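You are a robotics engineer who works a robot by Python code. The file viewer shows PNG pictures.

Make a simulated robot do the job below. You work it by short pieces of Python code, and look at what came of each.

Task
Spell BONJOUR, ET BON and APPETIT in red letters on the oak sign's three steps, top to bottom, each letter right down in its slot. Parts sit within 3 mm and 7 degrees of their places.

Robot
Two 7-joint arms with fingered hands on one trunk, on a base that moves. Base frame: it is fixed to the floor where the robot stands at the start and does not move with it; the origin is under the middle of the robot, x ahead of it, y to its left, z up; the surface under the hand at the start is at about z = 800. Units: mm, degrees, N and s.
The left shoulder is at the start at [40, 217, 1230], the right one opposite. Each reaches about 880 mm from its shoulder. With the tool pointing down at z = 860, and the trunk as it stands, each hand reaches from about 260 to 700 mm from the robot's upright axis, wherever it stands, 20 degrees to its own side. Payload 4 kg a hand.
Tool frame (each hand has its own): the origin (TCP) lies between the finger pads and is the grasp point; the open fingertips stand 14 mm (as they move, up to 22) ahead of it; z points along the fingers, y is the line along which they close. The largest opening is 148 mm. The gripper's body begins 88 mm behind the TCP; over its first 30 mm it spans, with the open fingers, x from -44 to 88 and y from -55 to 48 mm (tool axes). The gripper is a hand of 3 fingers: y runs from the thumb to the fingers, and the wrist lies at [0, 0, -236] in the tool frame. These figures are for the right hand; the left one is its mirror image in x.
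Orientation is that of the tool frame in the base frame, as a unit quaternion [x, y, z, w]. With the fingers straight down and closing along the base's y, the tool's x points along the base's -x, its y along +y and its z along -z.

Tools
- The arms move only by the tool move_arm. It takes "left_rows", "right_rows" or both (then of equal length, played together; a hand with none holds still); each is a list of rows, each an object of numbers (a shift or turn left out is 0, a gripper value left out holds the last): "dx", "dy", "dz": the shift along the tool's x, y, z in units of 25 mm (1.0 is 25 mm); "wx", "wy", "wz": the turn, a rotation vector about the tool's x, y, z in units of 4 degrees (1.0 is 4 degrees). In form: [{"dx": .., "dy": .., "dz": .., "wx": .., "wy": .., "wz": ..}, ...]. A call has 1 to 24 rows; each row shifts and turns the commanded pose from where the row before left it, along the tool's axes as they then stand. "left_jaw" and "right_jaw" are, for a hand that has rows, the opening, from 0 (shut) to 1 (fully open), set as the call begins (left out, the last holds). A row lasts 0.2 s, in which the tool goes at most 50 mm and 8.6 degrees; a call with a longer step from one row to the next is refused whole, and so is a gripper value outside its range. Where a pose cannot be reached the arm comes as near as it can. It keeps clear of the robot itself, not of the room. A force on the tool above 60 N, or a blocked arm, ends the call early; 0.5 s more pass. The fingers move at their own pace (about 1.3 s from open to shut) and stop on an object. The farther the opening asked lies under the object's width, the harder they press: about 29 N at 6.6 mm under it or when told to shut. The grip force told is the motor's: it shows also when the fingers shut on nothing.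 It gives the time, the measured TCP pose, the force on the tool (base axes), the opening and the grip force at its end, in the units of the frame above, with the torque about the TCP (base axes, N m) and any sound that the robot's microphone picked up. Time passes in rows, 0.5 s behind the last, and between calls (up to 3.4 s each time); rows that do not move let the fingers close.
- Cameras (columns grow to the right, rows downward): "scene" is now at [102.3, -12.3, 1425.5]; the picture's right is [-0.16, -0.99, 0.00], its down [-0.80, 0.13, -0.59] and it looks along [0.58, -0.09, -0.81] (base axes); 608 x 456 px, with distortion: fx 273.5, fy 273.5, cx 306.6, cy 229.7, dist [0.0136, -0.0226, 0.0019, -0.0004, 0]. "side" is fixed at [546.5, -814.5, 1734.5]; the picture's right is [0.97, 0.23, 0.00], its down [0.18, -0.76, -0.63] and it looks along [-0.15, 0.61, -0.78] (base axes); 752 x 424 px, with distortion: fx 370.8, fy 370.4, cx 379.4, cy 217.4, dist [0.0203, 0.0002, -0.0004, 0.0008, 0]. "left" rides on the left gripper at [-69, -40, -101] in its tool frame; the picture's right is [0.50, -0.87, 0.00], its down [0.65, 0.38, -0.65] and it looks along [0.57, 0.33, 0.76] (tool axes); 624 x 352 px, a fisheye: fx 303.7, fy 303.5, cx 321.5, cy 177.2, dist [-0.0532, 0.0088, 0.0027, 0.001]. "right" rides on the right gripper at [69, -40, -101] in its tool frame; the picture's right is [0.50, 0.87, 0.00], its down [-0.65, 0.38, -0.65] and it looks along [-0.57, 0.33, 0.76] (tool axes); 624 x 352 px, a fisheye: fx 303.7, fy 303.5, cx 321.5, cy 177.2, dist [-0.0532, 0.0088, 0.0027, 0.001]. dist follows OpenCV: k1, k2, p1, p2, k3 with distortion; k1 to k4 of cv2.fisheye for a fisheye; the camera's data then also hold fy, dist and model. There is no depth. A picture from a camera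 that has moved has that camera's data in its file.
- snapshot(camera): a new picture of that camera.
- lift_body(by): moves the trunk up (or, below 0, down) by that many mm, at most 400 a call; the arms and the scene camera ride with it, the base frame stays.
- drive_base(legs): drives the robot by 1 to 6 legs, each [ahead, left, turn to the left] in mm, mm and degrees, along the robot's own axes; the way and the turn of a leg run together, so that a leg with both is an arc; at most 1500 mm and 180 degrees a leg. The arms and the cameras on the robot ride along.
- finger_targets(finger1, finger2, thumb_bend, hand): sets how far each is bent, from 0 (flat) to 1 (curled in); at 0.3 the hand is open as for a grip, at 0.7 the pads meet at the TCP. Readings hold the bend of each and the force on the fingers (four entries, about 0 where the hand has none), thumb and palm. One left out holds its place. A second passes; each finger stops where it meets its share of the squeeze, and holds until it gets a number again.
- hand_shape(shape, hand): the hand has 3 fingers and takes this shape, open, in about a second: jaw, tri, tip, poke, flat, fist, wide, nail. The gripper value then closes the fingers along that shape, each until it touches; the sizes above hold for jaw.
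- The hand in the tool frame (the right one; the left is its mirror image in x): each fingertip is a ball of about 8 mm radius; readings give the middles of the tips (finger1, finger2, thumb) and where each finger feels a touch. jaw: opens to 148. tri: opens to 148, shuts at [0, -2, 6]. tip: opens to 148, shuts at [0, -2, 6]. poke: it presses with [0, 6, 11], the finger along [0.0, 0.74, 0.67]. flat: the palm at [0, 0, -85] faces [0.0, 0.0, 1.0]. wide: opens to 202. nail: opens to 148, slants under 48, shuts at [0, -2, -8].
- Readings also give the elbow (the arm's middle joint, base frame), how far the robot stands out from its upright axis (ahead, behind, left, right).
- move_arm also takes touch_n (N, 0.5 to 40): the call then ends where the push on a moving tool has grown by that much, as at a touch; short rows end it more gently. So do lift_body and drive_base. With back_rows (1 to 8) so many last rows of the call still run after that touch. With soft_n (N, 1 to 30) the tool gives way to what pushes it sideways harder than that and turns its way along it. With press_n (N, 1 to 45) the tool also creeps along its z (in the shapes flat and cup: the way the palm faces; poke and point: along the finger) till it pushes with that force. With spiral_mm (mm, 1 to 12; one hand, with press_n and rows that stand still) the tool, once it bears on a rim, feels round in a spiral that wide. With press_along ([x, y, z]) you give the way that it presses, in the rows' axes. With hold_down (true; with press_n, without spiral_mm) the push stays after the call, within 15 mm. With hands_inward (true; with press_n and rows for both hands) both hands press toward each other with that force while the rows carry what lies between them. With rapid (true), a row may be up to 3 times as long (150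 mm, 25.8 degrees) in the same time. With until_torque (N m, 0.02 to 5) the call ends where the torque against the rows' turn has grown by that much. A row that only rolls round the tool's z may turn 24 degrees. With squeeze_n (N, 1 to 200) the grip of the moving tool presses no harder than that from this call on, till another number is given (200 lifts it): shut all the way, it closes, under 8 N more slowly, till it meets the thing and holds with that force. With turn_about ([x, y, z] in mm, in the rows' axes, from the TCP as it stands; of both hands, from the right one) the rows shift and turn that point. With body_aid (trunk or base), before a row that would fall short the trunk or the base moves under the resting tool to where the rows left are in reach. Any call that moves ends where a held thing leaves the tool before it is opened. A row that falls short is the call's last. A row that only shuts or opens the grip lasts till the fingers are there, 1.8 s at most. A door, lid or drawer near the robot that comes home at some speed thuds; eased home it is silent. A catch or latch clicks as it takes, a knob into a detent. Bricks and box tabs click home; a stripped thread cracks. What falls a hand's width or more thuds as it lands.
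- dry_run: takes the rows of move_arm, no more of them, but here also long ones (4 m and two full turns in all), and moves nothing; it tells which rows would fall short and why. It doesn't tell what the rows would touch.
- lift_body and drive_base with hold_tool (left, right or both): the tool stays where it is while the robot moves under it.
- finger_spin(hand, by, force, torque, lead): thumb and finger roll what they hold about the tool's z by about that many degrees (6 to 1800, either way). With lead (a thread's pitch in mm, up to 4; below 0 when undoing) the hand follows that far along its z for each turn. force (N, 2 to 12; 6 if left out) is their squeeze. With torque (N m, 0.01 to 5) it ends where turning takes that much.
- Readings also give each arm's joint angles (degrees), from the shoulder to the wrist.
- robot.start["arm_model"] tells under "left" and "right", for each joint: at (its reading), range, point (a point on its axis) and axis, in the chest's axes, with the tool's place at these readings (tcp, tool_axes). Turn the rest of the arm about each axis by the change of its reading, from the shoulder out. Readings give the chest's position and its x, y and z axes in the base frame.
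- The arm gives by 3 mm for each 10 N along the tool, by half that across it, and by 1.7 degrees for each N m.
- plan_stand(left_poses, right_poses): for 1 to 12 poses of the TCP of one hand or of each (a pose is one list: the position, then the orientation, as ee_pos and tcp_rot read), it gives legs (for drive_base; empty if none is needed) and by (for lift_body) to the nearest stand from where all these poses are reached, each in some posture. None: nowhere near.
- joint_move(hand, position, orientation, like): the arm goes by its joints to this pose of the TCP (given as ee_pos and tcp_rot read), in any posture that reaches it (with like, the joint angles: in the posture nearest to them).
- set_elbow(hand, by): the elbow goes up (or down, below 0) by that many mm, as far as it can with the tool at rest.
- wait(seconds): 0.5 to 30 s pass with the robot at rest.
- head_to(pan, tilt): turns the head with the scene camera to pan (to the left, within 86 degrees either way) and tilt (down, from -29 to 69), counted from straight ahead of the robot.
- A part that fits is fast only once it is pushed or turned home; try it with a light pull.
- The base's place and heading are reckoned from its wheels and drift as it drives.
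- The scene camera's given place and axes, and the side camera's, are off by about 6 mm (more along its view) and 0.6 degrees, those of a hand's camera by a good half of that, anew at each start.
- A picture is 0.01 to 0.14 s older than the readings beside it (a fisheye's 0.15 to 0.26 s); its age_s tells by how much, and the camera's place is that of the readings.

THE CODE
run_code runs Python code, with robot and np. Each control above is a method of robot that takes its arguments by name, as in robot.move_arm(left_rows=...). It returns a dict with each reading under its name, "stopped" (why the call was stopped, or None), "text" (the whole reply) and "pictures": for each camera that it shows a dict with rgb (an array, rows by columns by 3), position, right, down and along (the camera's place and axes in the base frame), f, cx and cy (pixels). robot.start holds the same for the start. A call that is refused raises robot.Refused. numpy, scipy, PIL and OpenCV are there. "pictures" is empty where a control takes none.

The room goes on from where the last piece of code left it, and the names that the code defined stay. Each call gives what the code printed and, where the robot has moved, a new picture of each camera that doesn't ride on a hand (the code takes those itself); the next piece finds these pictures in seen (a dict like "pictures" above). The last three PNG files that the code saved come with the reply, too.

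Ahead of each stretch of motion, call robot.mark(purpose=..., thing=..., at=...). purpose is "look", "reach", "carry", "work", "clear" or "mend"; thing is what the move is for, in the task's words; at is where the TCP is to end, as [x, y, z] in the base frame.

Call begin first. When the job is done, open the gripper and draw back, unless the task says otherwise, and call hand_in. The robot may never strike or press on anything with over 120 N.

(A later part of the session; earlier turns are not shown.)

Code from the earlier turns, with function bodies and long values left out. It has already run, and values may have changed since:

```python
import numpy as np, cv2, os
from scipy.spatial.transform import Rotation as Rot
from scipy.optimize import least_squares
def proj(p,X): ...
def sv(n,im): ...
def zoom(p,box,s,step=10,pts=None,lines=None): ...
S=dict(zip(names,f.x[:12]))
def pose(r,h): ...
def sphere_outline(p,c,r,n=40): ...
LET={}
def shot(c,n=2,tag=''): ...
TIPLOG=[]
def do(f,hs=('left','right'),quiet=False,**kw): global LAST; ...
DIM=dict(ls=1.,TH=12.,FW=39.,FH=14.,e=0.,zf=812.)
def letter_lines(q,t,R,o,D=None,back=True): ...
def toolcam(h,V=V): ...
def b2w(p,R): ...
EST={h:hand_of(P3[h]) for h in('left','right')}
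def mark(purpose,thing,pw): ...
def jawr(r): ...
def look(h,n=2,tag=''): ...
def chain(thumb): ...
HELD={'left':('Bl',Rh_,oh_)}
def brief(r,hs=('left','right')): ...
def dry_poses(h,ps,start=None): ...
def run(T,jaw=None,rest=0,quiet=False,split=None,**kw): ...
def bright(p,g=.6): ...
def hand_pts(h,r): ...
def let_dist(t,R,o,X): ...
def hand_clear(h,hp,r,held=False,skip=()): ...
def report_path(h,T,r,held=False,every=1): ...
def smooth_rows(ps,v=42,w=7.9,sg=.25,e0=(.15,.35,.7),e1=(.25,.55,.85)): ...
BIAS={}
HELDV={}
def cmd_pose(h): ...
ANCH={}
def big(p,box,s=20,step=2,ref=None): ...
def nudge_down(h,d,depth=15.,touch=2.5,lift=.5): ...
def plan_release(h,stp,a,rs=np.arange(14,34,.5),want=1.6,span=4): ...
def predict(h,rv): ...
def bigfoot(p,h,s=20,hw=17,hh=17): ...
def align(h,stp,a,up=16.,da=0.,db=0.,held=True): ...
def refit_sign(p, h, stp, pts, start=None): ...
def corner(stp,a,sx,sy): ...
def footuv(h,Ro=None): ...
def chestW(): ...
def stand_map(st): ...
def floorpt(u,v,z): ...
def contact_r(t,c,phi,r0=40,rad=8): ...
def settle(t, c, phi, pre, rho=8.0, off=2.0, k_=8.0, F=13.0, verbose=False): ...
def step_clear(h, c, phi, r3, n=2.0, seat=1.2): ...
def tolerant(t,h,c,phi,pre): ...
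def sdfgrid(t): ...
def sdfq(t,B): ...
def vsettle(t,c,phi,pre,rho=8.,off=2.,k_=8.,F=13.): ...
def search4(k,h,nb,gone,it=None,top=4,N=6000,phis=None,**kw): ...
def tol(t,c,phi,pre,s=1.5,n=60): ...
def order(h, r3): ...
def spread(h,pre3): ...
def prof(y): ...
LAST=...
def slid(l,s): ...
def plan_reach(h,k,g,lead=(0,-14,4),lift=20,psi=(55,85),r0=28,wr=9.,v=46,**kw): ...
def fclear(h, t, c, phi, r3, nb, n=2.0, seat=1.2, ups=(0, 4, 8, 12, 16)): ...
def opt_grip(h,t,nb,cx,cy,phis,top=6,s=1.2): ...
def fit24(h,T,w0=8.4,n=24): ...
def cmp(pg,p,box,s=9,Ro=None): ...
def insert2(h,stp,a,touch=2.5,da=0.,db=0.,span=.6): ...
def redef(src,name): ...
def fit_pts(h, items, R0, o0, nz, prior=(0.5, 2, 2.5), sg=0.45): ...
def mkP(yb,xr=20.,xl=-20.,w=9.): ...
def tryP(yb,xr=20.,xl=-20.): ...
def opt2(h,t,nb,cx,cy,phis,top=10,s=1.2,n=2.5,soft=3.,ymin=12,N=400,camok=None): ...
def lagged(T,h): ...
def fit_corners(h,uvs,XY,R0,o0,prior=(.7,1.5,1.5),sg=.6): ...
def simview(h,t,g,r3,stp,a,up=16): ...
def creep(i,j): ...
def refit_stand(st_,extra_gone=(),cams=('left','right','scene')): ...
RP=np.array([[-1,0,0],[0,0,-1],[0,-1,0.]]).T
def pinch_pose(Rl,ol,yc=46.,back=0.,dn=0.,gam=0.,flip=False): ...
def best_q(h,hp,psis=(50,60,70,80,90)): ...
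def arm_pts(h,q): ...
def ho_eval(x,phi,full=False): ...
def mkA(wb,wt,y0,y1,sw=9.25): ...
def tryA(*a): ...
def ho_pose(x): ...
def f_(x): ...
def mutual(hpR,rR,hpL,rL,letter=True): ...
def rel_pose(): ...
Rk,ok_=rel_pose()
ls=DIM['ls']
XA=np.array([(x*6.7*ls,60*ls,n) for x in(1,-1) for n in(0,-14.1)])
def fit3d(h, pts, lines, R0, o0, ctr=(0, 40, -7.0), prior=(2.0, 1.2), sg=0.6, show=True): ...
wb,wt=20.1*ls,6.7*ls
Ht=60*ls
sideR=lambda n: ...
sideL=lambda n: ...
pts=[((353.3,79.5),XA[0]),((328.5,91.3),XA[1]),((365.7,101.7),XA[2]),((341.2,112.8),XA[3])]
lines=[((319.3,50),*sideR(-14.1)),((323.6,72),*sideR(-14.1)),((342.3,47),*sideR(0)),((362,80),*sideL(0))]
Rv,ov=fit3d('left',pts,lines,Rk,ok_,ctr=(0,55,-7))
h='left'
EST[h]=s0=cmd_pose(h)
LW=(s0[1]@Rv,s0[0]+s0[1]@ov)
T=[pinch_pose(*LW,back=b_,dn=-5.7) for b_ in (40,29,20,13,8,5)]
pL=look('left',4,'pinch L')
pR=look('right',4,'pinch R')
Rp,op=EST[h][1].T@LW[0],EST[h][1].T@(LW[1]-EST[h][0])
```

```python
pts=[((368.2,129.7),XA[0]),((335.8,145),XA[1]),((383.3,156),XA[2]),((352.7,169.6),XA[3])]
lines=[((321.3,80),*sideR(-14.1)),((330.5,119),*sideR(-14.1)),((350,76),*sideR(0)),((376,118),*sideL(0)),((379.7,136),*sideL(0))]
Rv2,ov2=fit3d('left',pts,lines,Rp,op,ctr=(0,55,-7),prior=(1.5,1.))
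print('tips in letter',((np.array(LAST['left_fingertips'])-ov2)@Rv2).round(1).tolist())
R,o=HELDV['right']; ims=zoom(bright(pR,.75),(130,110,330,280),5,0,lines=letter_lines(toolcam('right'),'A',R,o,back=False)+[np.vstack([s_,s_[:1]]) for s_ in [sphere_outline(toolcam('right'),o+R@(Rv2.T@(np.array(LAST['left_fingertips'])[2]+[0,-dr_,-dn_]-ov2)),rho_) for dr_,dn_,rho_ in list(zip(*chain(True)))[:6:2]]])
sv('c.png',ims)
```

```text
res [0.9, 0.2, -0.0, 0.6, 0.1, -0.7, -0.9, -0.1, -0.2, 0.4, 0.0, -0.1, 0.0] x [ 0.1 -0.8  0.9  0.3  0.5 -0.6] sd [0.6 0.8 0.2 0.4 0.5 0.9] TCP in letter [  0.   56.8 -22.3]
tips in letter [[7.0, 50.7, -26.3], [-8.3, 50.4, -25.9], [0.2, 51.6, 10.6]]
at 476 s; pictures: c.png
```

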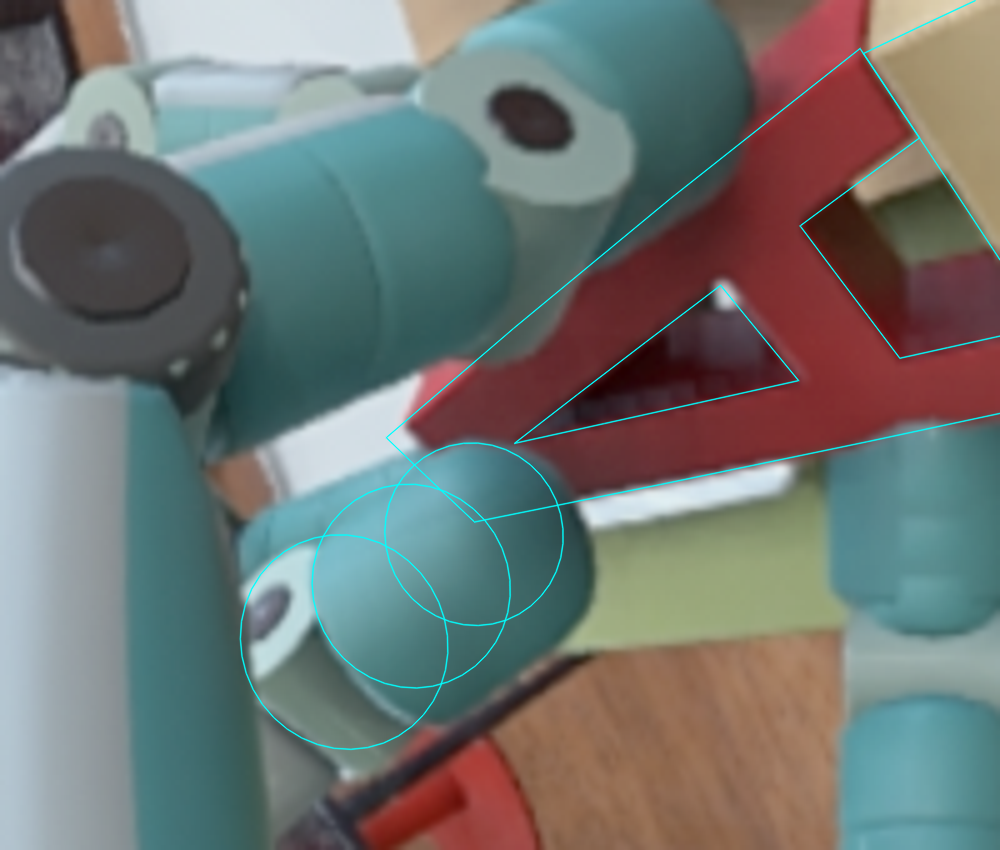

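```python
h='left'; s0=EST[h]; LW=(s0[1]@Rv2,s0[0]+s0[1]@ov2)
T=[pinch_pose(*LW,yc=45.5,back=b_,dn=d_) for b_,d_ in ((3,-5.4),(.8,-3.8),(0,-2.6),(0,-2.1))]
r=run({h:T},touch_n=2.)
r=run({h:[EST[h]]},jaw={h:0},rest=3,squeeze_n=14); brief(r,('right',))
pL=look('left',4,'pinched L')
Rp,op=EST[h][1].T@LW[0],EST[h][1].T@(LW[1]-EST[h][0]); print((-op@Rp).round(1))
sv('a.png',zoom(bright(pL,.75),(240,40,440,220),5.5,10,lines=letter_lines(toolcam('left'),'A',Rp,op,back=True)))
pR=look('right',4,'pinched R'); sv('c.png',zoom(bright(pR,.75),(130,60,400,280),4,0))
```

```text
t 477.6 stopped: None | chest z 1053.9
  left abz [-55.6  -0.8 984.5] F [0.6, 0.3, 0.0] gap 23.4 grip 0.1 q [ 73  42 -57  97 138 -68 123] elbow [-450. -213.  984.]
     ff [0.1 0.  0. ] tips [[-6.9, 4.1, 6.1], [8.4, 3.6, 6.2], [-0.4, -32.8, 5.3]] touch None
t 479.4 stopped: None | chest z 1053.9
  left abz [-55.1  -0.9 984.4] F [0.33, -0.1, -0.07] gap 11.3 grip 14.2 q [ 73  42 -57  97 138 -68 123] elbow [-450. -213.  984.]
     ff [ 0.   0.1 13. ] tips [[-5.3, 1.7, 7.0], [4.3, 2.3, 6.9], [-0.6, -23.2, 5.5]] touch [None, None, [-0.1, -16.3, 5.3]]
t 479.4 stopped: None | chest z 1053.9
  right abz [ -8.9 -10.9 980.3] F [-0.15, 0.18, 0.13] gap 37.0 grip 12.1 q [  87   23  -64  117  100 -110  -85] elbow [ 330. -147. 1051.]
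     ff [ 6.3 11.9 12.6] tips [[19.5, 10.5, 4.9], [-22.5, 11.8, 6.3], [0.4, -25.8, 4.4]] touch [[15.7, 9.2, 5.1], [-18.5, 7.8, 5.9], [-1.7, -22.1, 4.7]]
[ -0.   50.5 -17.8]
at 479 s; pictures: scene, side, a.png, c.png
```

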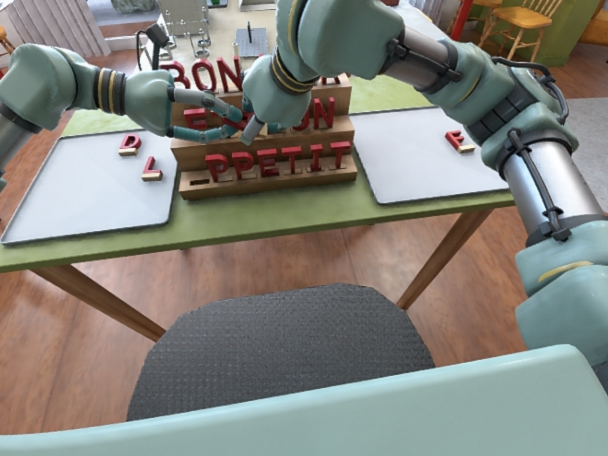

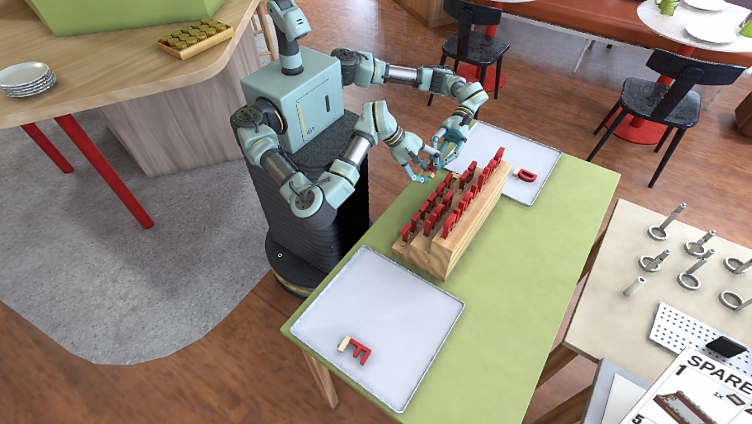

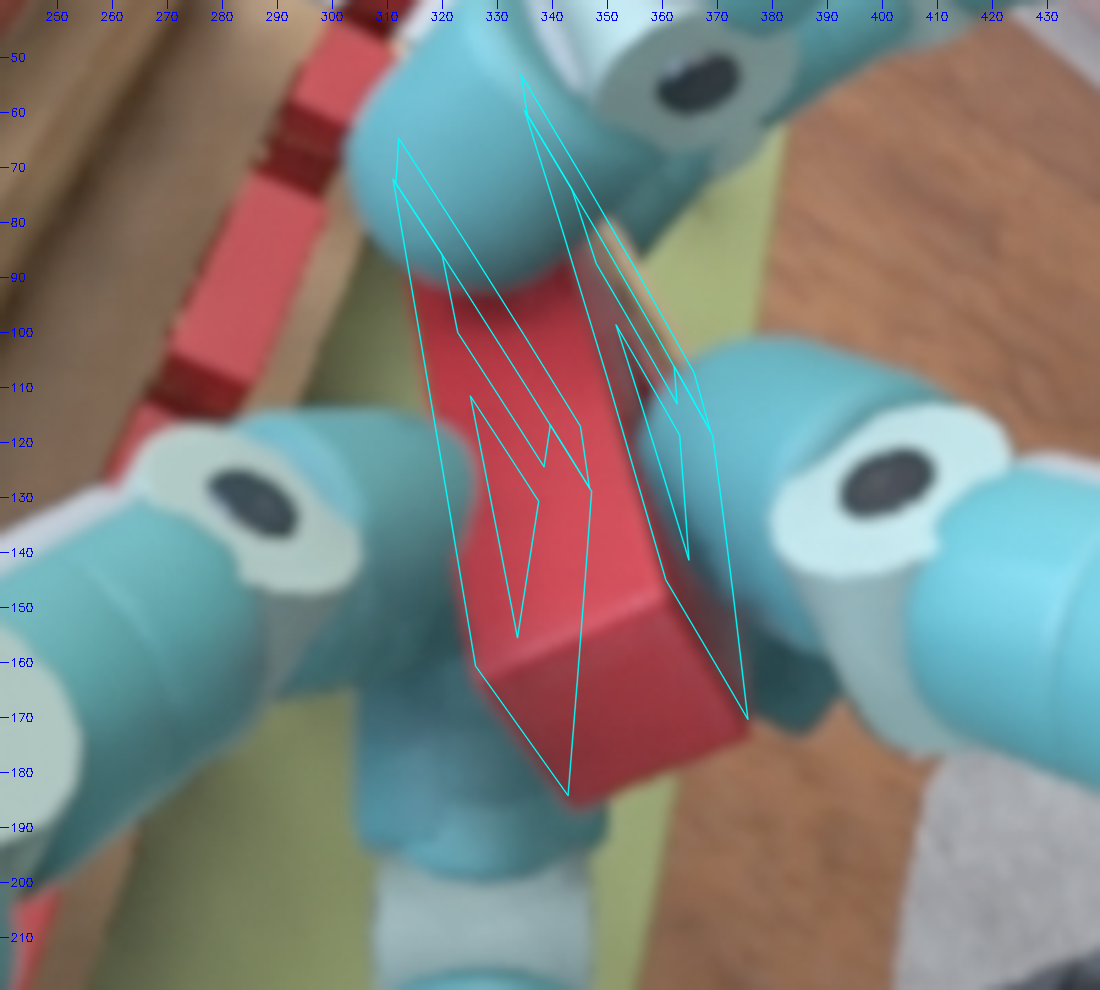

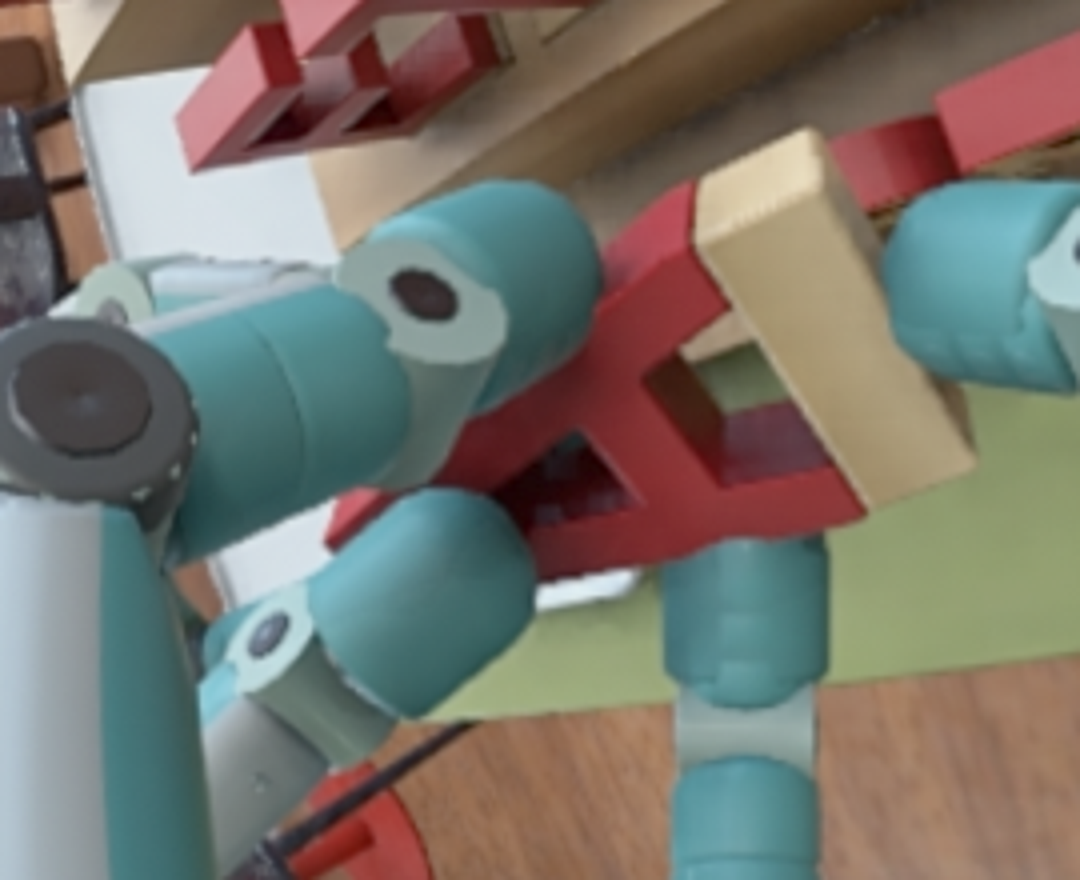

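```python
r=do(robot.wait,seconds=.5)
print({k_:v for k_,v in r.items() if k_.startswith('left') and k_ not in('left_joint angles',)})
print([ (t[3],t[4]) for t in TIPLOG if t[0]=='left'][-4:])
```

```text
t 480.0 stopped: None | chest z 1053.9
  left abz [-55.2  -0.8 984.5] F [0.51, -0.7, -0.02] gap 11.0 grip 13.8 q [ 73  42 -57  97 138 -68 123] elbow [-450. -213.  984.]
     ff [ 0.  0. 13.] tips [[-5.3, 1.7, 7.0], [4.3, 2.3, 6.9], [0.9, -22.3, 6.5]] touch [None, None, [0.1, -17.8, 4.4]]
  right abz [ -8.9 -10.9 980.3] F [-0.44, 0.62, 0.25] gap 37.0 grip 12.2 q [  87   23  -64  117  100 -110  -85] elbow [ 330. -147. 1051.]
     ff [ 6.3 11.8 12.6] tips [[19.5, 10.5, 4.9], [-22.5, 11.8, 6.3], [0.4, -25.8, 4.4]] touch [[15.1, 9.0, 4.3], [-17.6, 8.3, 5.9], [-1.7, -22.6, 5.1]]
{'left_ee_pos': [531.5, 26.8, 984.5], 'left_tcp_rot': [0.373, 0.752, -0.539, 0.077], 'left_wrist_force': [0.7, -1.0, 0.5], 'left_mean force': [0.51, -0.7, -0.02], 'left_torque': [0.05, 0.0, 0.02], 'left_finger_gap': 11.0, 'left_gripper_force': 13.8, 'left_shape': 'jaw', 'left_bend': [0.71, 0.7, 0.62], 'left_finger forces': [0.0, 0.0, 0.0, 0.0, 13.0, 0.0], 'left_fingertips': [[-5.3, 1.7, 7.0], [4.3, 2.3, 6.9], [0.9, -22.3, 6.5]], 'left_touch': [None, None, [0.1, -17.8, 4.4]], 'left_elbow': [483.8, 472.5, 983.9]}
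[(23.4, [0.0, 0.0, 0.0, 0.1, 0.1, 0.0]), (23.4, [0.1, 0.0, 0.1, 0.0, 0.0, 0.0]), (11.3, [0.0, 0.1, 0.0, 0.0, 13.0, 0.0]), (11.0, [0.0, 0.0, 0.0, 0.0, 13.0, 0.0])]
at 480 s; pictures: scene, side
```

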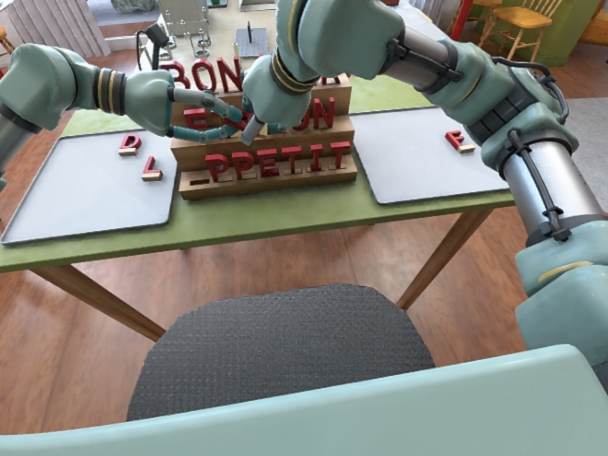

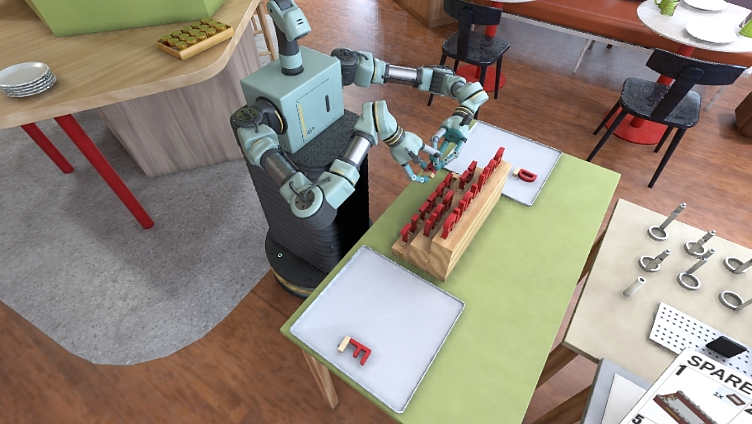

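```python
seen_=set()
for t in TIPLOG:
    if max(t[1])>=.70:
        key=(t[0],str(t[2]))
        if key not in seen_: seen_.add(key); print(t[0][0],t[1],t[2],t[3],t[4])
ps_=shot('scene',4,''); pd_=shot('side',4,'')
sv('a.png',np.hstack([zoom(ps_,(185,85,275,155),8,0),zoom(pd_,(395,135,465,205),8,0)]))
sv('b.png',big(pL,(280,95,400,200),9,5,ref=(300,110,390,190)))
```

```text
r [0.71, 0.71, 0.66] [[5.9, 5.6, 4.2], [-5.0, 4.9, 4.6], [-0.4, -15.4, 5.5]] 10.2 [0.1, 13.9, 0.1, 0.0, 14.1, 0.0]
r [0.71, 0.71, 0.66] [[5.9, 5.6, 4.2], [-5.1, 5.1, 3.2], [-0.4, -15.4, 5.5]] 10.6 [0.0, 0.1, 0.0, 0.0, 13.8, 0.1]
r [0.71, 0.71, 0.66] [[6.1, 4.0, 4.1], [-4.1, 5.5, 3.9], [-0.4, -15.4, 5.5]] 10.7 [0.1, 0.0, 0.0, 0.0, 13.8, 0.0]
r [0.71, 0.71, 0.66] [[6.1, 4.0, 4.1], [-5.4, 5.1, 4.0], [-0.4, -15.4, 5.5]] 10.6 [0.0, 0.0, 0.1, 0.0, 13.5, 0.0]
r [0.71, 0.71, 0.66] [[6.1, 4.0, 4.1], [-4.2, 4.9, 4.4], [-0.4, -15.4, 5.5]] 10.7 [0.1, 0.1, 0.0, 0.0, 13.6, 0.0]
r [0.5, 0.72, 0.67] [[38.0, 22.5, 5.7], [-7.0, 0.1, 1.5], [-0.2, -9.9, 3.1]] 29.7 [13.8, 10.2, 0.1, 0.1, 9.6, 0.1]
r [0.5, 0.72, 0.67] [[37.8, 21.7, 6.2], [-7.0, 0.1, 1.5], [0.2, -10.7, 4.1]] 28.6 [15.5, 13.8, 0.0, 0.0, 7.2, 0.0]
r [0.5, 0.72, 0.67] [[37.5, 22.6, 5.9], [-7.0, 0.1, 1.5], [0.2, -10.7, 4.1]] 28.6 [15.2, 14.4, 0.0, 0.0, 6.6, 0.2]
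r [0.5, 0.72, 0.67] [[37.8, 22.3, 5.4], [-7.0, 0.1, 1.5], [0.2, -10.7, 4.1]] 29.3 [14.9, 13.7, 0.0, 0.0, 6.3, 0.0]
l [0.66, 0.71, 0.68] [[-13.3, 8.0, 6.5], [5.8, 1.0, 4.7], [-0.8, -8.8, 4.3]] 8.9 [13.6, 13.5, 0.0, 0.1, 11.8, 0.0]
l [0.66, 0.71, 0.68] [[-12.9, 5.8, 6.5], [5.8, 1.0, 4.7], [-0.8, -8.8, 4.3]] 8.7 [13.2, 0.1, 0.0, 0.0, 0.0, 0.1]
l [0.71, 0.67, 0.67] [[-8.8, 0.8, 3.1], [11.0, 8.0, 4.6], [-0.2, -10.1, 3.9]] 12.3 [7.5, 11.5, 0.0, 0.0, 5.4, 0.1]
l [0.7, 0.66, 0.66] [[-10.6, 2.1, 3.5], [14.8, 8.9, 5.2], [0.1, -13.2, 3.6]] 16.6 [0.2, 0.4, 0.1, 0.1, 0.3, 0.0]
l [0.71, 0.67, 0.68] [[-8.2, 1.6, 3.8], [11.5, 7.8, 5.9], [0.4, -8.8, 4.7]] 9.2 [10.7, 14.2, 0.0, 0.0, 10.9, 0.0]
l [0.71, 0.67, 0.68] [[-7.3, 1.8, 4.6], [13.0, 8.5, 5.1], [-0.1, -7.9, 3.6]] 9.1 [11.6, 17.4, 0.1, 0.0, 9.4, 0.0]
l [0.71, 0.67, 0.68] [[-7.7, 2.5, 4.4], [12.1, 7.9, 5.4], [-0.1, -7.9, 3.6]] 9.0 [10.7, 17.2, 0.1, 0.0, 9.6, 0.1]
l [0.71, 0.67, 0.68] [[-8.6, 0.2, 3.4], [11.7, 7.6, 6.2], [-0.1, -10.5, 4.4]] 10.2 [12.2, 20.9, 0.0, 0.1, 10.2, 0.0]
l [0.7, 0.66, 0.68] [[-7.5, 4.3, 3.5], [13.4, 7.5, 6.2], [-0.2, -8.0, 3.9]] 9.1 [9.2, 17.4, 0.0, 0.0, 8.4, 0.0]
l [0.71, 0.67, 0.68] [[-7.5, 4.3, 3.5], [12.7, 7.0, 5.1], [-0.2, -8.0, 3.9]] 10.4 [9.4, 18.0, 0.2, 0.0, 8.3, 0.0]
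l [0.7, 0.67, 0.68] [[-7.5, 4.3, 3.5], [12.7, 7.0, 5.1], [0.0, -7.2, 3.4]] 10.2 [9.6, 17.8, 0.0, 0.1, 7.9, 0.0]
l [0.71, 0.53, 0.71] [[-6.5, 3.4, 2.5], [35.4, 21.1, 6.7], [0.1, -6.1, 5.7]] 19.1 [0.0, 15.0, 0.0, 0.1, 17.0, 0.0]
l [0.71, 0.53, 0.71] [[-6.5, 3.4, 2.5], [33.8, 21.2, 6.0], [0.1, -6.1, 5.7]] 18.9 [0.0, 13.4, 0.1, 0.0, 17.1, 0.1]
l [0.71, 0.53, 0.7] [[-6.5, 3.4, 2.5], [34.5, 20.6, 6.2], [0.1, -6.1, 5.7]] 18.9 [0.0, 13.5, 0.1, 0.0, 17.1, 0.1]
l [0.7, 0.48, 0.67] [[-6.8, 4.1, 5.7], [41.9, 26.3, 6.8], [0.5, -11.2, 5.4]] 1.4 [0.4, 0.0, 0.1, 0.0, 0.0, 0.0]
l [0.7, 0.47, 0.68] [[-6.8, 4.1, 5.7], [43.7, 25.1, 5.1], [-0.2, -11.8, 5.8]] 2.4 [0.0, 0.1, 0.1, 0.1, 0.1, 0.0]
r [0.7, 0.56, 0.63] [[7.6, 6.4, 4.2], [-30.5, 16.4, 5.7], [0.3, -18.6, 5.0]] 28.8 [9.8, 14.7, 0.0, 0.1, 12.2, 0.2]
l [0.5, 0.71, 0.67] [[-40.3, 21.0, 6.0], [6.6, -0.1, 4.5], [0.0, -8.8, 3.6]] 25.4 [15.0, 16.1, 0.0, 0.0, 0.0, 0.1]
l [0.45, 0.71, 0.68] [[-47.3, 26.1, 6.0], [7.2, 1.2, 5.3], [0.0, -11.9, 6.4]] 45.6 [0.1, 0.0, 0.0, 0.0, 0.0, 0.0]
l [0.45, 0.7, 0.68] [[-47.3, 26.1, 6.0], [6.0, 3.6, 6.6], [0.0, -11.9, 6.4]] 46.2 [0.0, 0.0, 0.0, 0.0, 0.0, 0.1]
l [0.72, 0.54, 0.68] [[-6.4, 1.0, 3.9], [32.7, 19.8, 5.6], [0.6, -9.1, 4.6]] 22.4 [9.8, 13.8, 0.1, 0.0, 11.0, 0.0]
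l [0.71, 0.54, 0.68] [[-5.6, 2.4, 3.8], [32.7, 19.8, 5.6], [0.6, -9.1, 4.6]] 21.6 [10.9, 13.9, 0.1, 0.0, 10.4, 0.0]
l [0.71, 0.54, 0.68] [[-5.6, 2.4, 3.8], [32.6, 18.8, 6.3], [0.6, -9.1, 4.6]] 22.0 [11.4, 14.2, 0.1, 0.0, 8.3, 0.0]
l [0.71, 0.48, 0.68] [[-7.1, 3.3, 3.5], [42.8, 23.2, 6.1], [-0.3, -11.9, 5.6]] 1.3 [2.0, 0.0, 0.0, 0.0, 0.1, 0.0]
l [0.7, 0.47, 0.68] [[-7.2, 3.9, 5.3], [44.5, 25.1, 6.2], [-0.3, -11.9, 5.6]] 2.1 [0.0, 0.1, 0.1, 0.1, 0.1, 0.0]
r [0.7, 0.66, 0.6] [[7.8, 3.8, 5.7], [-13.2, 8.7, 6.4], [0.3, -30.1, 8.9]] 20.1 [1.0, 0.8, 0.0, 0.0, 2.2, 0.1]
l [0.7, 0.69, 0.56] [[-6.9, 4.1, 6.1], [8.4, 3.6, 6.2], [-0.4, -32.8, 5.3]] 23.4 [0.1, 0.1, 0.0, 0.1, 0.0, 0.1]
l [0.71, 0.71, 0.62] [[-5.3, 1.7, 7.0], [4.3, 2.3, 6.9], [-0.6, -23.2, 5.5]] 11.3 [0.0, 0.1, 0.0, 0.0, 13.0, 0.0]
l [0.71, 0.7, 0.62] [[-5.3, 1.7, 7.0], [4.3, 2.3, 6.9], [0.9, -22.3, 6.5]] 11.0 [0.0, 0.0, 0.0, 0.0, 13.0, 0.0]
at 480 s; pictures: a.png, b.png
```

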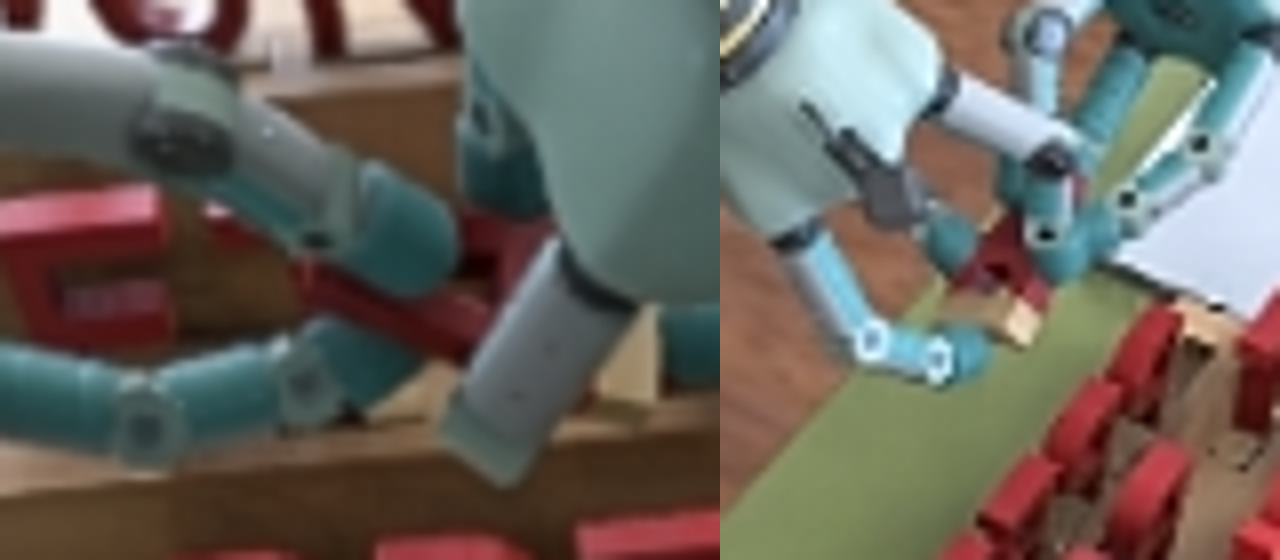

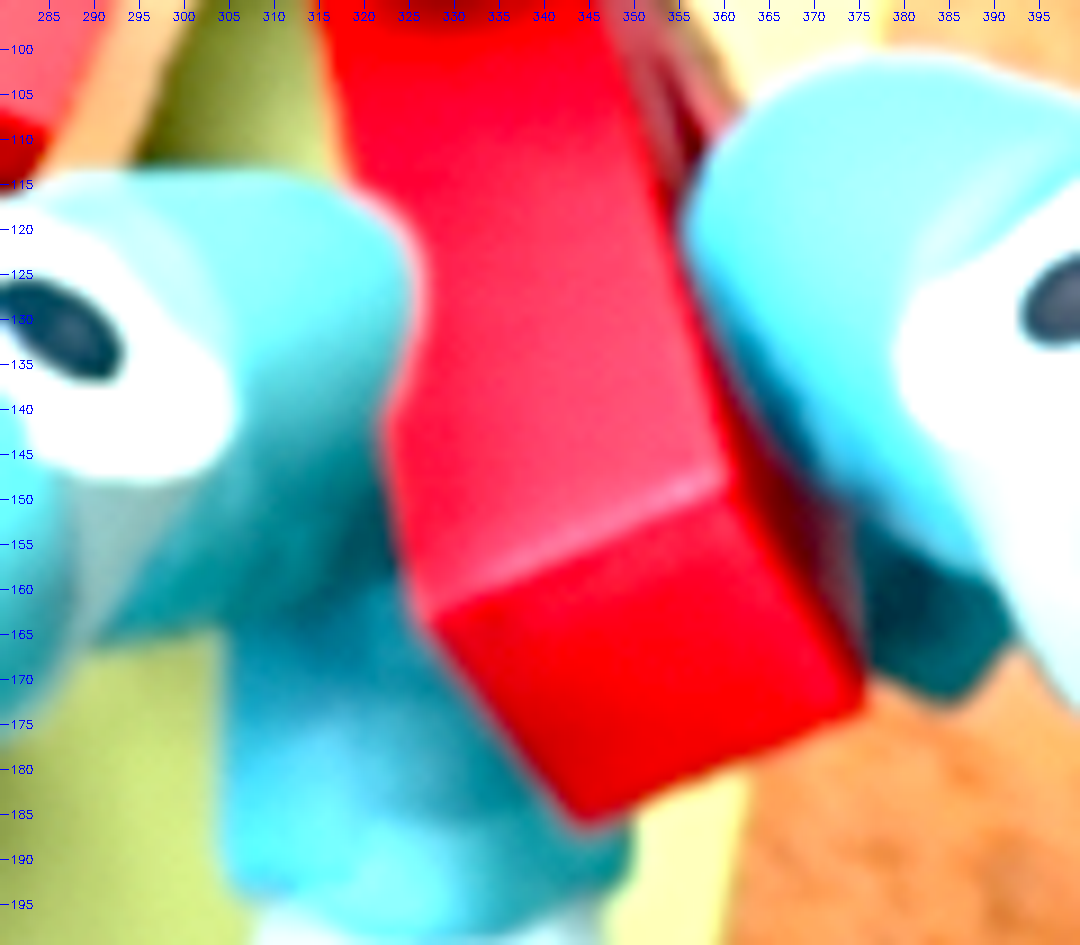

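```python
import inspect
print('XA',XA); print('Rp',Rp,'op',op); print('RP',RP); print(HELD); print(HELDV.keys(),BIAS,ANCH); print(EST); print(DIM); print(LET['A']); print(S)
print(rel_pose())
```

```text
    EST[h]=s0=cmd_pose(h); goal=tcp_for(h,*slot_pose(stp,a,up)); pre=tcp_for(h,*slot_pose(stp,a,up+tail,front)); r=np.linalg.norm(np.array(LAST[h+'_fingertips'])[:,:2],axis=1) if r is None else r
    kw.setdefault('gens',70); pl=plan_path(h,[(s0[0]+[0,0,lift],s0[1])],pre,r=r,held=True,psi=psi,K=3,tail=[goal],**kw); T=smooth_rows(pl['ps'],sg=.15,e1=(.12,.3,.6,.9),w=kw.get('wr',7.9)); Q=report_path(h,T,r,held=True,every=3)
    hc=[hand_clear(h,hp,r,True) for hp in T]; print('min clearance',min(hc[1:]),'rows',len(T),'min margin',np.minimum(Q-LO,HI-Q).min(0).round(),'max step',np.abs(np.diff(Q,axis=0)).max().round()); return T

XA [[  6.73  60.31   0.  ]
 [  6.73  60.31 -14.1 ]
 [ -6.73  60.31   0.  ]
 [ -6.73  60.31 -14.1 ]]
Rp [[-1.  0. -0.]
 [-0.  0. -1.]
 [ 0. -1.  0.]] op [ -0.  -17.8  50.5]
RP [[-1.  0.  0.]
 [ 0.  0. -1.]
 [ 0. -1.  0.]]
{'right': ('A', array([[ 0.53, -0.85,  0.01],
       [-0.85, -0.53,  0.03],
       [-0.02, -0.02, -1.  ]]), array([5.11, 1.18, 1.6 ]))}
dict_keys(['right', 'left']) {'right': (array([[1., 0., 0.],
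       [0., 1., 0.],
       [0., 0., 1.]]), array([0., 0., 0.])), 'left': (array([[1., 0., 0.],
       [0., 1., 0.],
       [0., 0., 1.]]), array([0., 0., 0.]))} {'left': np.float64(2.0222511465149062), 'right': np.float64(1.9704338998089865)}
{'left': (array([-55.8 ,  -1.9 , 983.89]), array([[-0.18, -0.38,  0.91],
       [-0.84,  0.54,  0.06],
       [-0.51, -0.75, -0.41]])), 'right': (array([ -9.58, -11.13, 978.95]), array([[ 0.87,  0.35, -0.36],
       [ 0.5 , -0.68,  0.54],
       [-0.06, -0.64, -0.76]]))}
{'ls': np.float64(1.0052043104591493), 'TH': np.float64(14.1), 'FW': np.float64(39.4), 'FH': np.float64(13.2), 'e': np.float64(-0.04707731269129664), 'zf': np.float64(802.2158159818149), 'FR': np.float64(0.3), 'FB': np.float64(0.0), 'tw': np.float64(0.0), 'tn': np.float64(0.15)}
[[(-20.1, 0), (-10.950000000000001, 0), (-8.180666666666667, 12.4), (8.180666666666667, 12.4), (10.950000000000001, 0), (20.1, 0), (6.7, 60), (-6.7, 60)], [(-6.170666666666667, 21.4), (0, 49.02985074626866), (6.170666666666667, 21.4)]]
{'x0': np.float64(511.43276833800434), 'y0': np.float64(-24.576106328743133), 'yaw': np.float64(-22.148229152946033), 'L': np.float64(388.0002270558401), 'D': np.float64(59.99984400597302), 'z0': np.float64(800.2317037752426), 'h1': np.float64(30.344717327327746), 'dh': np.float64(65.06473160958313), 'sb': np.float64(20.78215682011392), 'pitch': np.float64(51.00147171568915), 'sw': np.float64(41.934645449202556), 'sd': np.float64(15.74797347846346)}
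(array([[-1.  ,  0.01,  0.02],
       [-0.02, -0.01, -1.  ],
       [-0.01, -1.  ,  0.01]]), array([  0.87, -18.07,  48.17]))
at 480 s; pictures: none, as the robot has not moved
```

```python
hpL=b2w(*pose(LAST,'left')); hpR=b2w(*pose(LAST,'right')); print(hpL[0],hpR[0]); cR=cmd_pose('right'); cL=cmd_pose('left'); print(cR[0],cL[0],EST['right'][0],EST['left'][0])
rL=np.array([5,5,22.5])
for r in (24,28,31,34,38):
    print(r,[mutual((hpR[0]-d*hpR[1][:,2],hpR[1]),r,hpL,rL,letter=False) for d in (0,5,10,20,30,45,60)])
# letter clearance of right fingers
k_,R_,o_=HELD['right']; Rl,ol=hpR[1]@R_,hpR[0]+hpR[1]@o_
for r in (24,28,31,34):
    P,rr=hand_pts('right',r); print(r,[round(float((let_dist('A',Rl,ol,hpR[0]-d*hpR[1][:,2]+P@hpR[1].T)-rr).min()),1) for d in (0,5,10,20,30)])
print(Rl.round(2),ol.round(1))
```

```text
[-55.15  -0.78 984.5 ] [ -8.92 -10.9  980.3 ]
[ -9.38 -10.48 978.83] [-55.63  -1.31 984.18] [ -9.58 -11.13 978.95] [-55.8   -1.9  983.89]
24 [13.0, 13.2, 13.6, 15.5, 20.0, 30.1, 41.8]
28 [14.1, 14.1, 14.3, 16.0, 20.5, 30.4, 41.8]
31 [15.1, 14.9, 15.0, 16.7, 21.1, 30.8, 42.0]
34 [16.4, 16.1, 16.0, 17.6, 21.9, 31.3, 42.3]
38 [17.7, 17.9, 17.7, 19.2, 23.4, 32.3, 42.8]
24 [-5.9, -5.8, -2.8, 6.8, 16.7]
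28 [-2.2, -2.0, -0.4, 7.8, 17.3]
31 [0.6, 0.8, 2.0, 9.1, 18.2]
34 [3.5, 3.6, 4.6, 10.7, 19.2]
[[ 0.17 -0.91  0.38]
 [ 0.83 -0.07 -0.55]
 [ 0.53  0.41  0.74]] [ -4.7  -8.3 978. ]
at 480 s; pictures: scene, side
```

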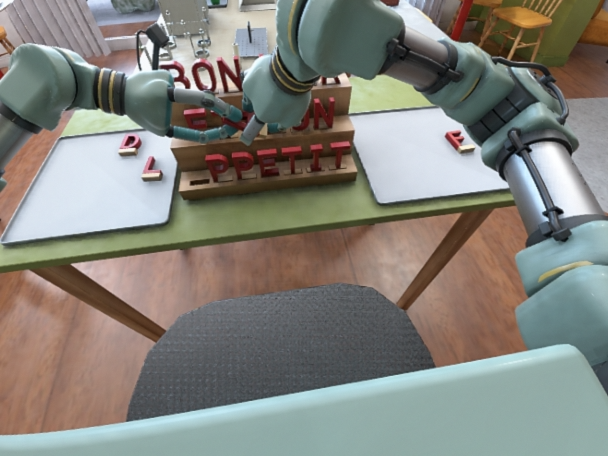

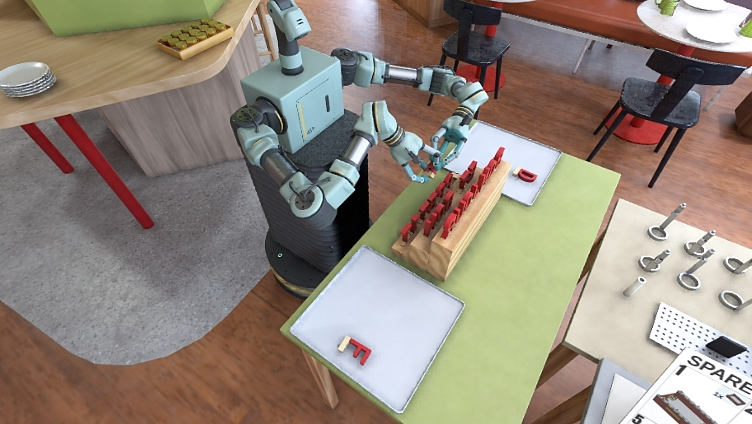

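```python
EST['right']=cmd_pose('right'); EST['left']=cmd_pose('left'); s0=EST['right']
print(hand_clear('right',s0,36))
z=s0[1][:,2]
for gp,rv in (((190,-100,1000),(0,0,0)),((200,-90,990),(0,0,-15)),((220,-80,990),(10,0,-10))):
    Rg=Rot.from_rotvec(np.radians(rv)).as_matrix()@s0[1]
    ps=[s0,(s0[0]-z*18,s0[1]),(s0[0]-z*32+[6,0,0],s0[1]),(s0[0]-z*45+[35,-12,0],s0[1]),(np.array(gp,float),Rg)]
    T=smooth_rows(ps,sg=.2,e0=(.15,.3,.5,.75),e1=(.25,.55,.85))
    print(gp,rv,len(T),dry_poses('right',T,s0)); report_path('right',T,36,every=2); print([mutual(hp,36,hpL,rL,letter=False) for hp in T])
```

```text
(57.4, '@E1')
(190, -100, 1000) (0, 0, 0) 10 every row is in reach
0 [ -7 -13 983] z [-0.36  0.54 -0.76] [  88   24  -64  118  101 -111  -84] psi 71 arm (126, 141) hand (62.6, '@E1') err 0
2 [   9  -28 1002] z [-0.36  0.54 -0.76] [  91   26  -64  121  106 -111  -83] psi 72 arm (134, 159) hand (83.5, '@T1') err 0
4 [  65  -55 1011] z [-0.36  0.54 -0.76] [  92   36  -61  128  112 -111  -83] psi 71 arm (153, 188) hand (104.2, '@I') err 0
6 [ 133  -80 1005] z [-0.36  0.54 -0.76] [  89   48  -56  135  116 -108  -90] psi 67 arm (172, 210) hand (115.4, '@T2') err 0
8 [ 181  -97 1001] z [-0.36  0.54 -0.76] [  85   58  -51  137  119 -105  -97] psi 65 arm (183, 220) hand (133.7, '@T2') err 0
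9 [ 190 -100 1000] z [-0.36  0.54 -0.76] [  84   60  -50  138  119 -105  -99] psi 65 arm (186, 221) hand (138.1, '@T2') err 0
[16.6, 17.4, 27.1, 49.0, 81.3, 115.3, 150.3, 180.5, 200.2, 209.2]
(200, -90, 990) (0, 0, -15) 10 every row is in reach
0 [ -7 -13 983] z [-0.36  0.54 -0.76] [  88   24  -64  118  101 -111  -84] psi 71 arm (126, 141) hand (62.7, '@E1') err 0
2 [  10  -28 1003] z [-0.36  0.54 -0.76] [  91   27  -64  121  106 -111  -82] psi 72 arm (134, 160) hand (84.1, '@T1') err 0
4 [  69  -54 1009] z [-0.33  0.55 -0.76] [  93   36  -62  129  111 -112  -80] psi 72 arm (153, 188) hand (102.7, '@I') err 0
6 [141 -74 999] z [-0.27  0.59 -0.76] [  93   48  -62  137  113 -112  -76] psi 72 arm (159, 208) hand (111.1, '@T2') err 0
8 [191 -88 991] z [-0.22  0.61 -0.76] [  91   56  -60  140  114 -111  -77] psi 71 arm (161, 211) hand (125.2, '@T2') err 0
9 [200 -90 990] z [-0.21  0.61 -0.76] [  91   58  -60  141  114 -111  -77] psi 71 arm (163, 210) hand (127.2, '@T2') err 0
[16.6, 17.6, 27.9, 50.7, 85.1, 121.6, 159.3, 189.0, 207.9, 216.4]
(220, -80, 990) (10, 0, -10) 10 every row is in reach
0 [ -7 -14 983] z [-0.36  0.54 -0.76] [  88   24  -64  118  101 -111  -84] psi 71 arm (126, 141) hand (63.1, '@E1') err 0
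2 [  12  -30 1004] z [-0.36  0.54 -0.76] [  91   27  -64  121  106 -111  -82] psi 72 arm (135, 161) hand (85.4, '@T1') err 0
4 [  76  -53 1009] z [-0.34  0.57 -0.74] [  92   38  -61  131  109 -111  -81] psi 71 arm (156, 188) hand (101.5, '@I') err 0
6 [155 -68 998] z [-0.29  0.65 -0.7 ] [  87   51  -57  140  106 -109  -84] psi 69 arm (158, 207) hand (106.9, '@T2') err 0
8 [210 -78 991] z [-0.26  0.71 -0.66] [  80   62  -51  144  102 -104  -90] psi 67 arm (168, 201) hand (126.1, '@T2') err 0
9 [220 -80 990] z [-0.25  0.71 -0.65] [  80   64  -52  144  101 -102  -93] psi 68 arm (173, 200) hand (128.1, '@T2') err 3
[16.6, 17.9, 29.7, 54.8, 92.3, 131.5, 171.1, 203.3, 224.2, 233.7]
at 480 s; pictures: scene, side
```

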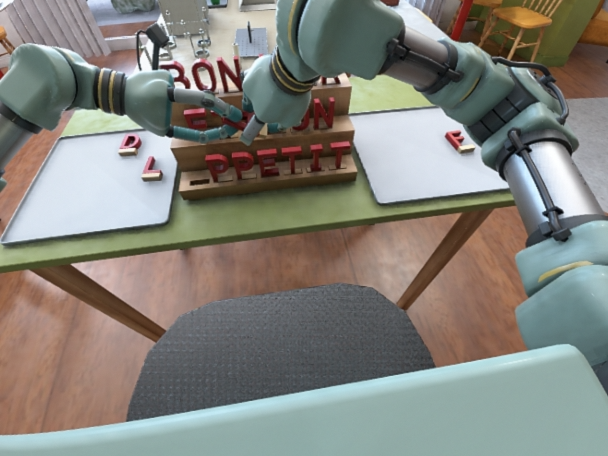

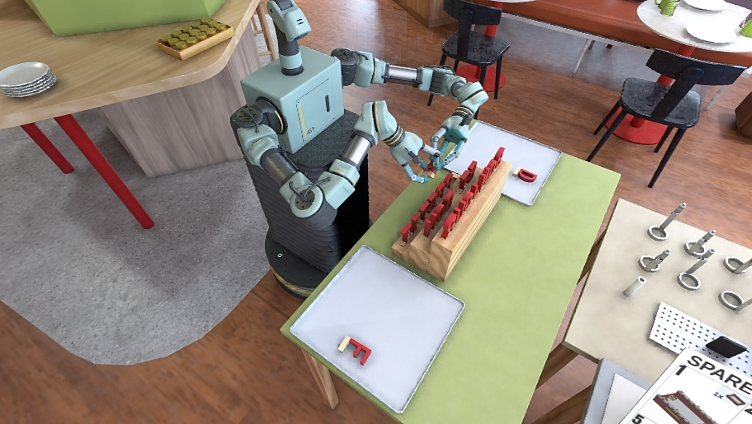

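```python
Rg=Rot.from_rotvec(np.radians((18,0,-4))).as_matrix()@s0[1]
ps=[s0,(s0[0]-z*18,s0[1]),(s0[0]-z*32+[6,0,0],s0[1]),(s0[0]-z*45+[35,-10,0],s0[1]),(np.array((205,-62,985.)),Rg)]
TR=smooth_rows(ps,sg=.2,e0=(.15,.3,.5,.75),e1=(.25,.55,.85)); print(dry_poses('right',TR,s0)); report_path('right',TR,36,every=3)
mark('clear','letter A',TR[-1][0])
r=run({'right':[s0]},jaw={'right':jawr(36)},rest=1); brief(r,('left',))
pL2=look('left',3,'A alone L'); pR2=look('right',2,'A released R')
sv('a.png',zoom(bright(pL2,.75),(180,30,480,300),3.2,20)); sv('b.png',zoom(bright(pR2,.75),(150,20,500,300),2.8,20))
```

```text
right hand would fall short: row 10 (row 10: joint 4 at its end (1 is at the shoulder); short by 7.0 mm and 1.0 degrees; the last pose is in reach with the trunk moved by -50.0 mm; with body_aid the robot looks for a place from which the rows are in reach)
0 [ -7 -13 983] z [-0.36  0.54 -0.76] [  88   24  -64  118  101 -111  -84] psi 71 arm (126, 141) hand (62.7, '@E1') err 0
3 [  34  -40 1011] z [-0.36  0.54 -0.76] [  92   31  -63  124  109 -111  -82] psi 72 arm (142, 174) hand (96.8, '@T1') err 0
6 [144 -56 996] z [-0.33  0.69 -0.64] [  81   50  -54  140   99 -107  -91] psi 67 arm (160, 194) hand (93.3, '@T2') err 0
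9 [205 -62 985] z [-0.31  0.77 -0.56] [  73   64  -51  144   86  -91 -104] psi 70 arm (180, 182) hand (106.8, '@T2') err 7
t 481.3 stopped: None | chest z 1053.9
  right abz [ -8.8 -10.7 980. ] F [-0.08, 0.23, 0.4] gap 56.6 grip 0.1 q [  87   23  -64  117  100 -110  -85] elbow [ 330. -147. 1051.]
     ff [0.  0.  0.1] tips [[31.4, 17.5, 6.4], [-31.2, 17.2, 6.5], [0.6, -36.3, 5.8]] touch None
t 481.3 stopped: None | chest z 1053.9
  left abz [-55.4  -1.  984.6] F [0.24, -0.32, -0.15] gap 11.0 grip 14.0 q [ 73  42 -57  97 138 -68 123] elbow [-450. -213.  984.]
     ff [ 0.   0.1 13.5] tips [[-5.3, 1.7, 7.0], [4.3, 2.3, 6.9], [0.9, -22.3, 6.5]] touch [None, None, [0.0, -18.2, 5.2]]
at 481 s; pictures: scene, side, a.png, b.png
```

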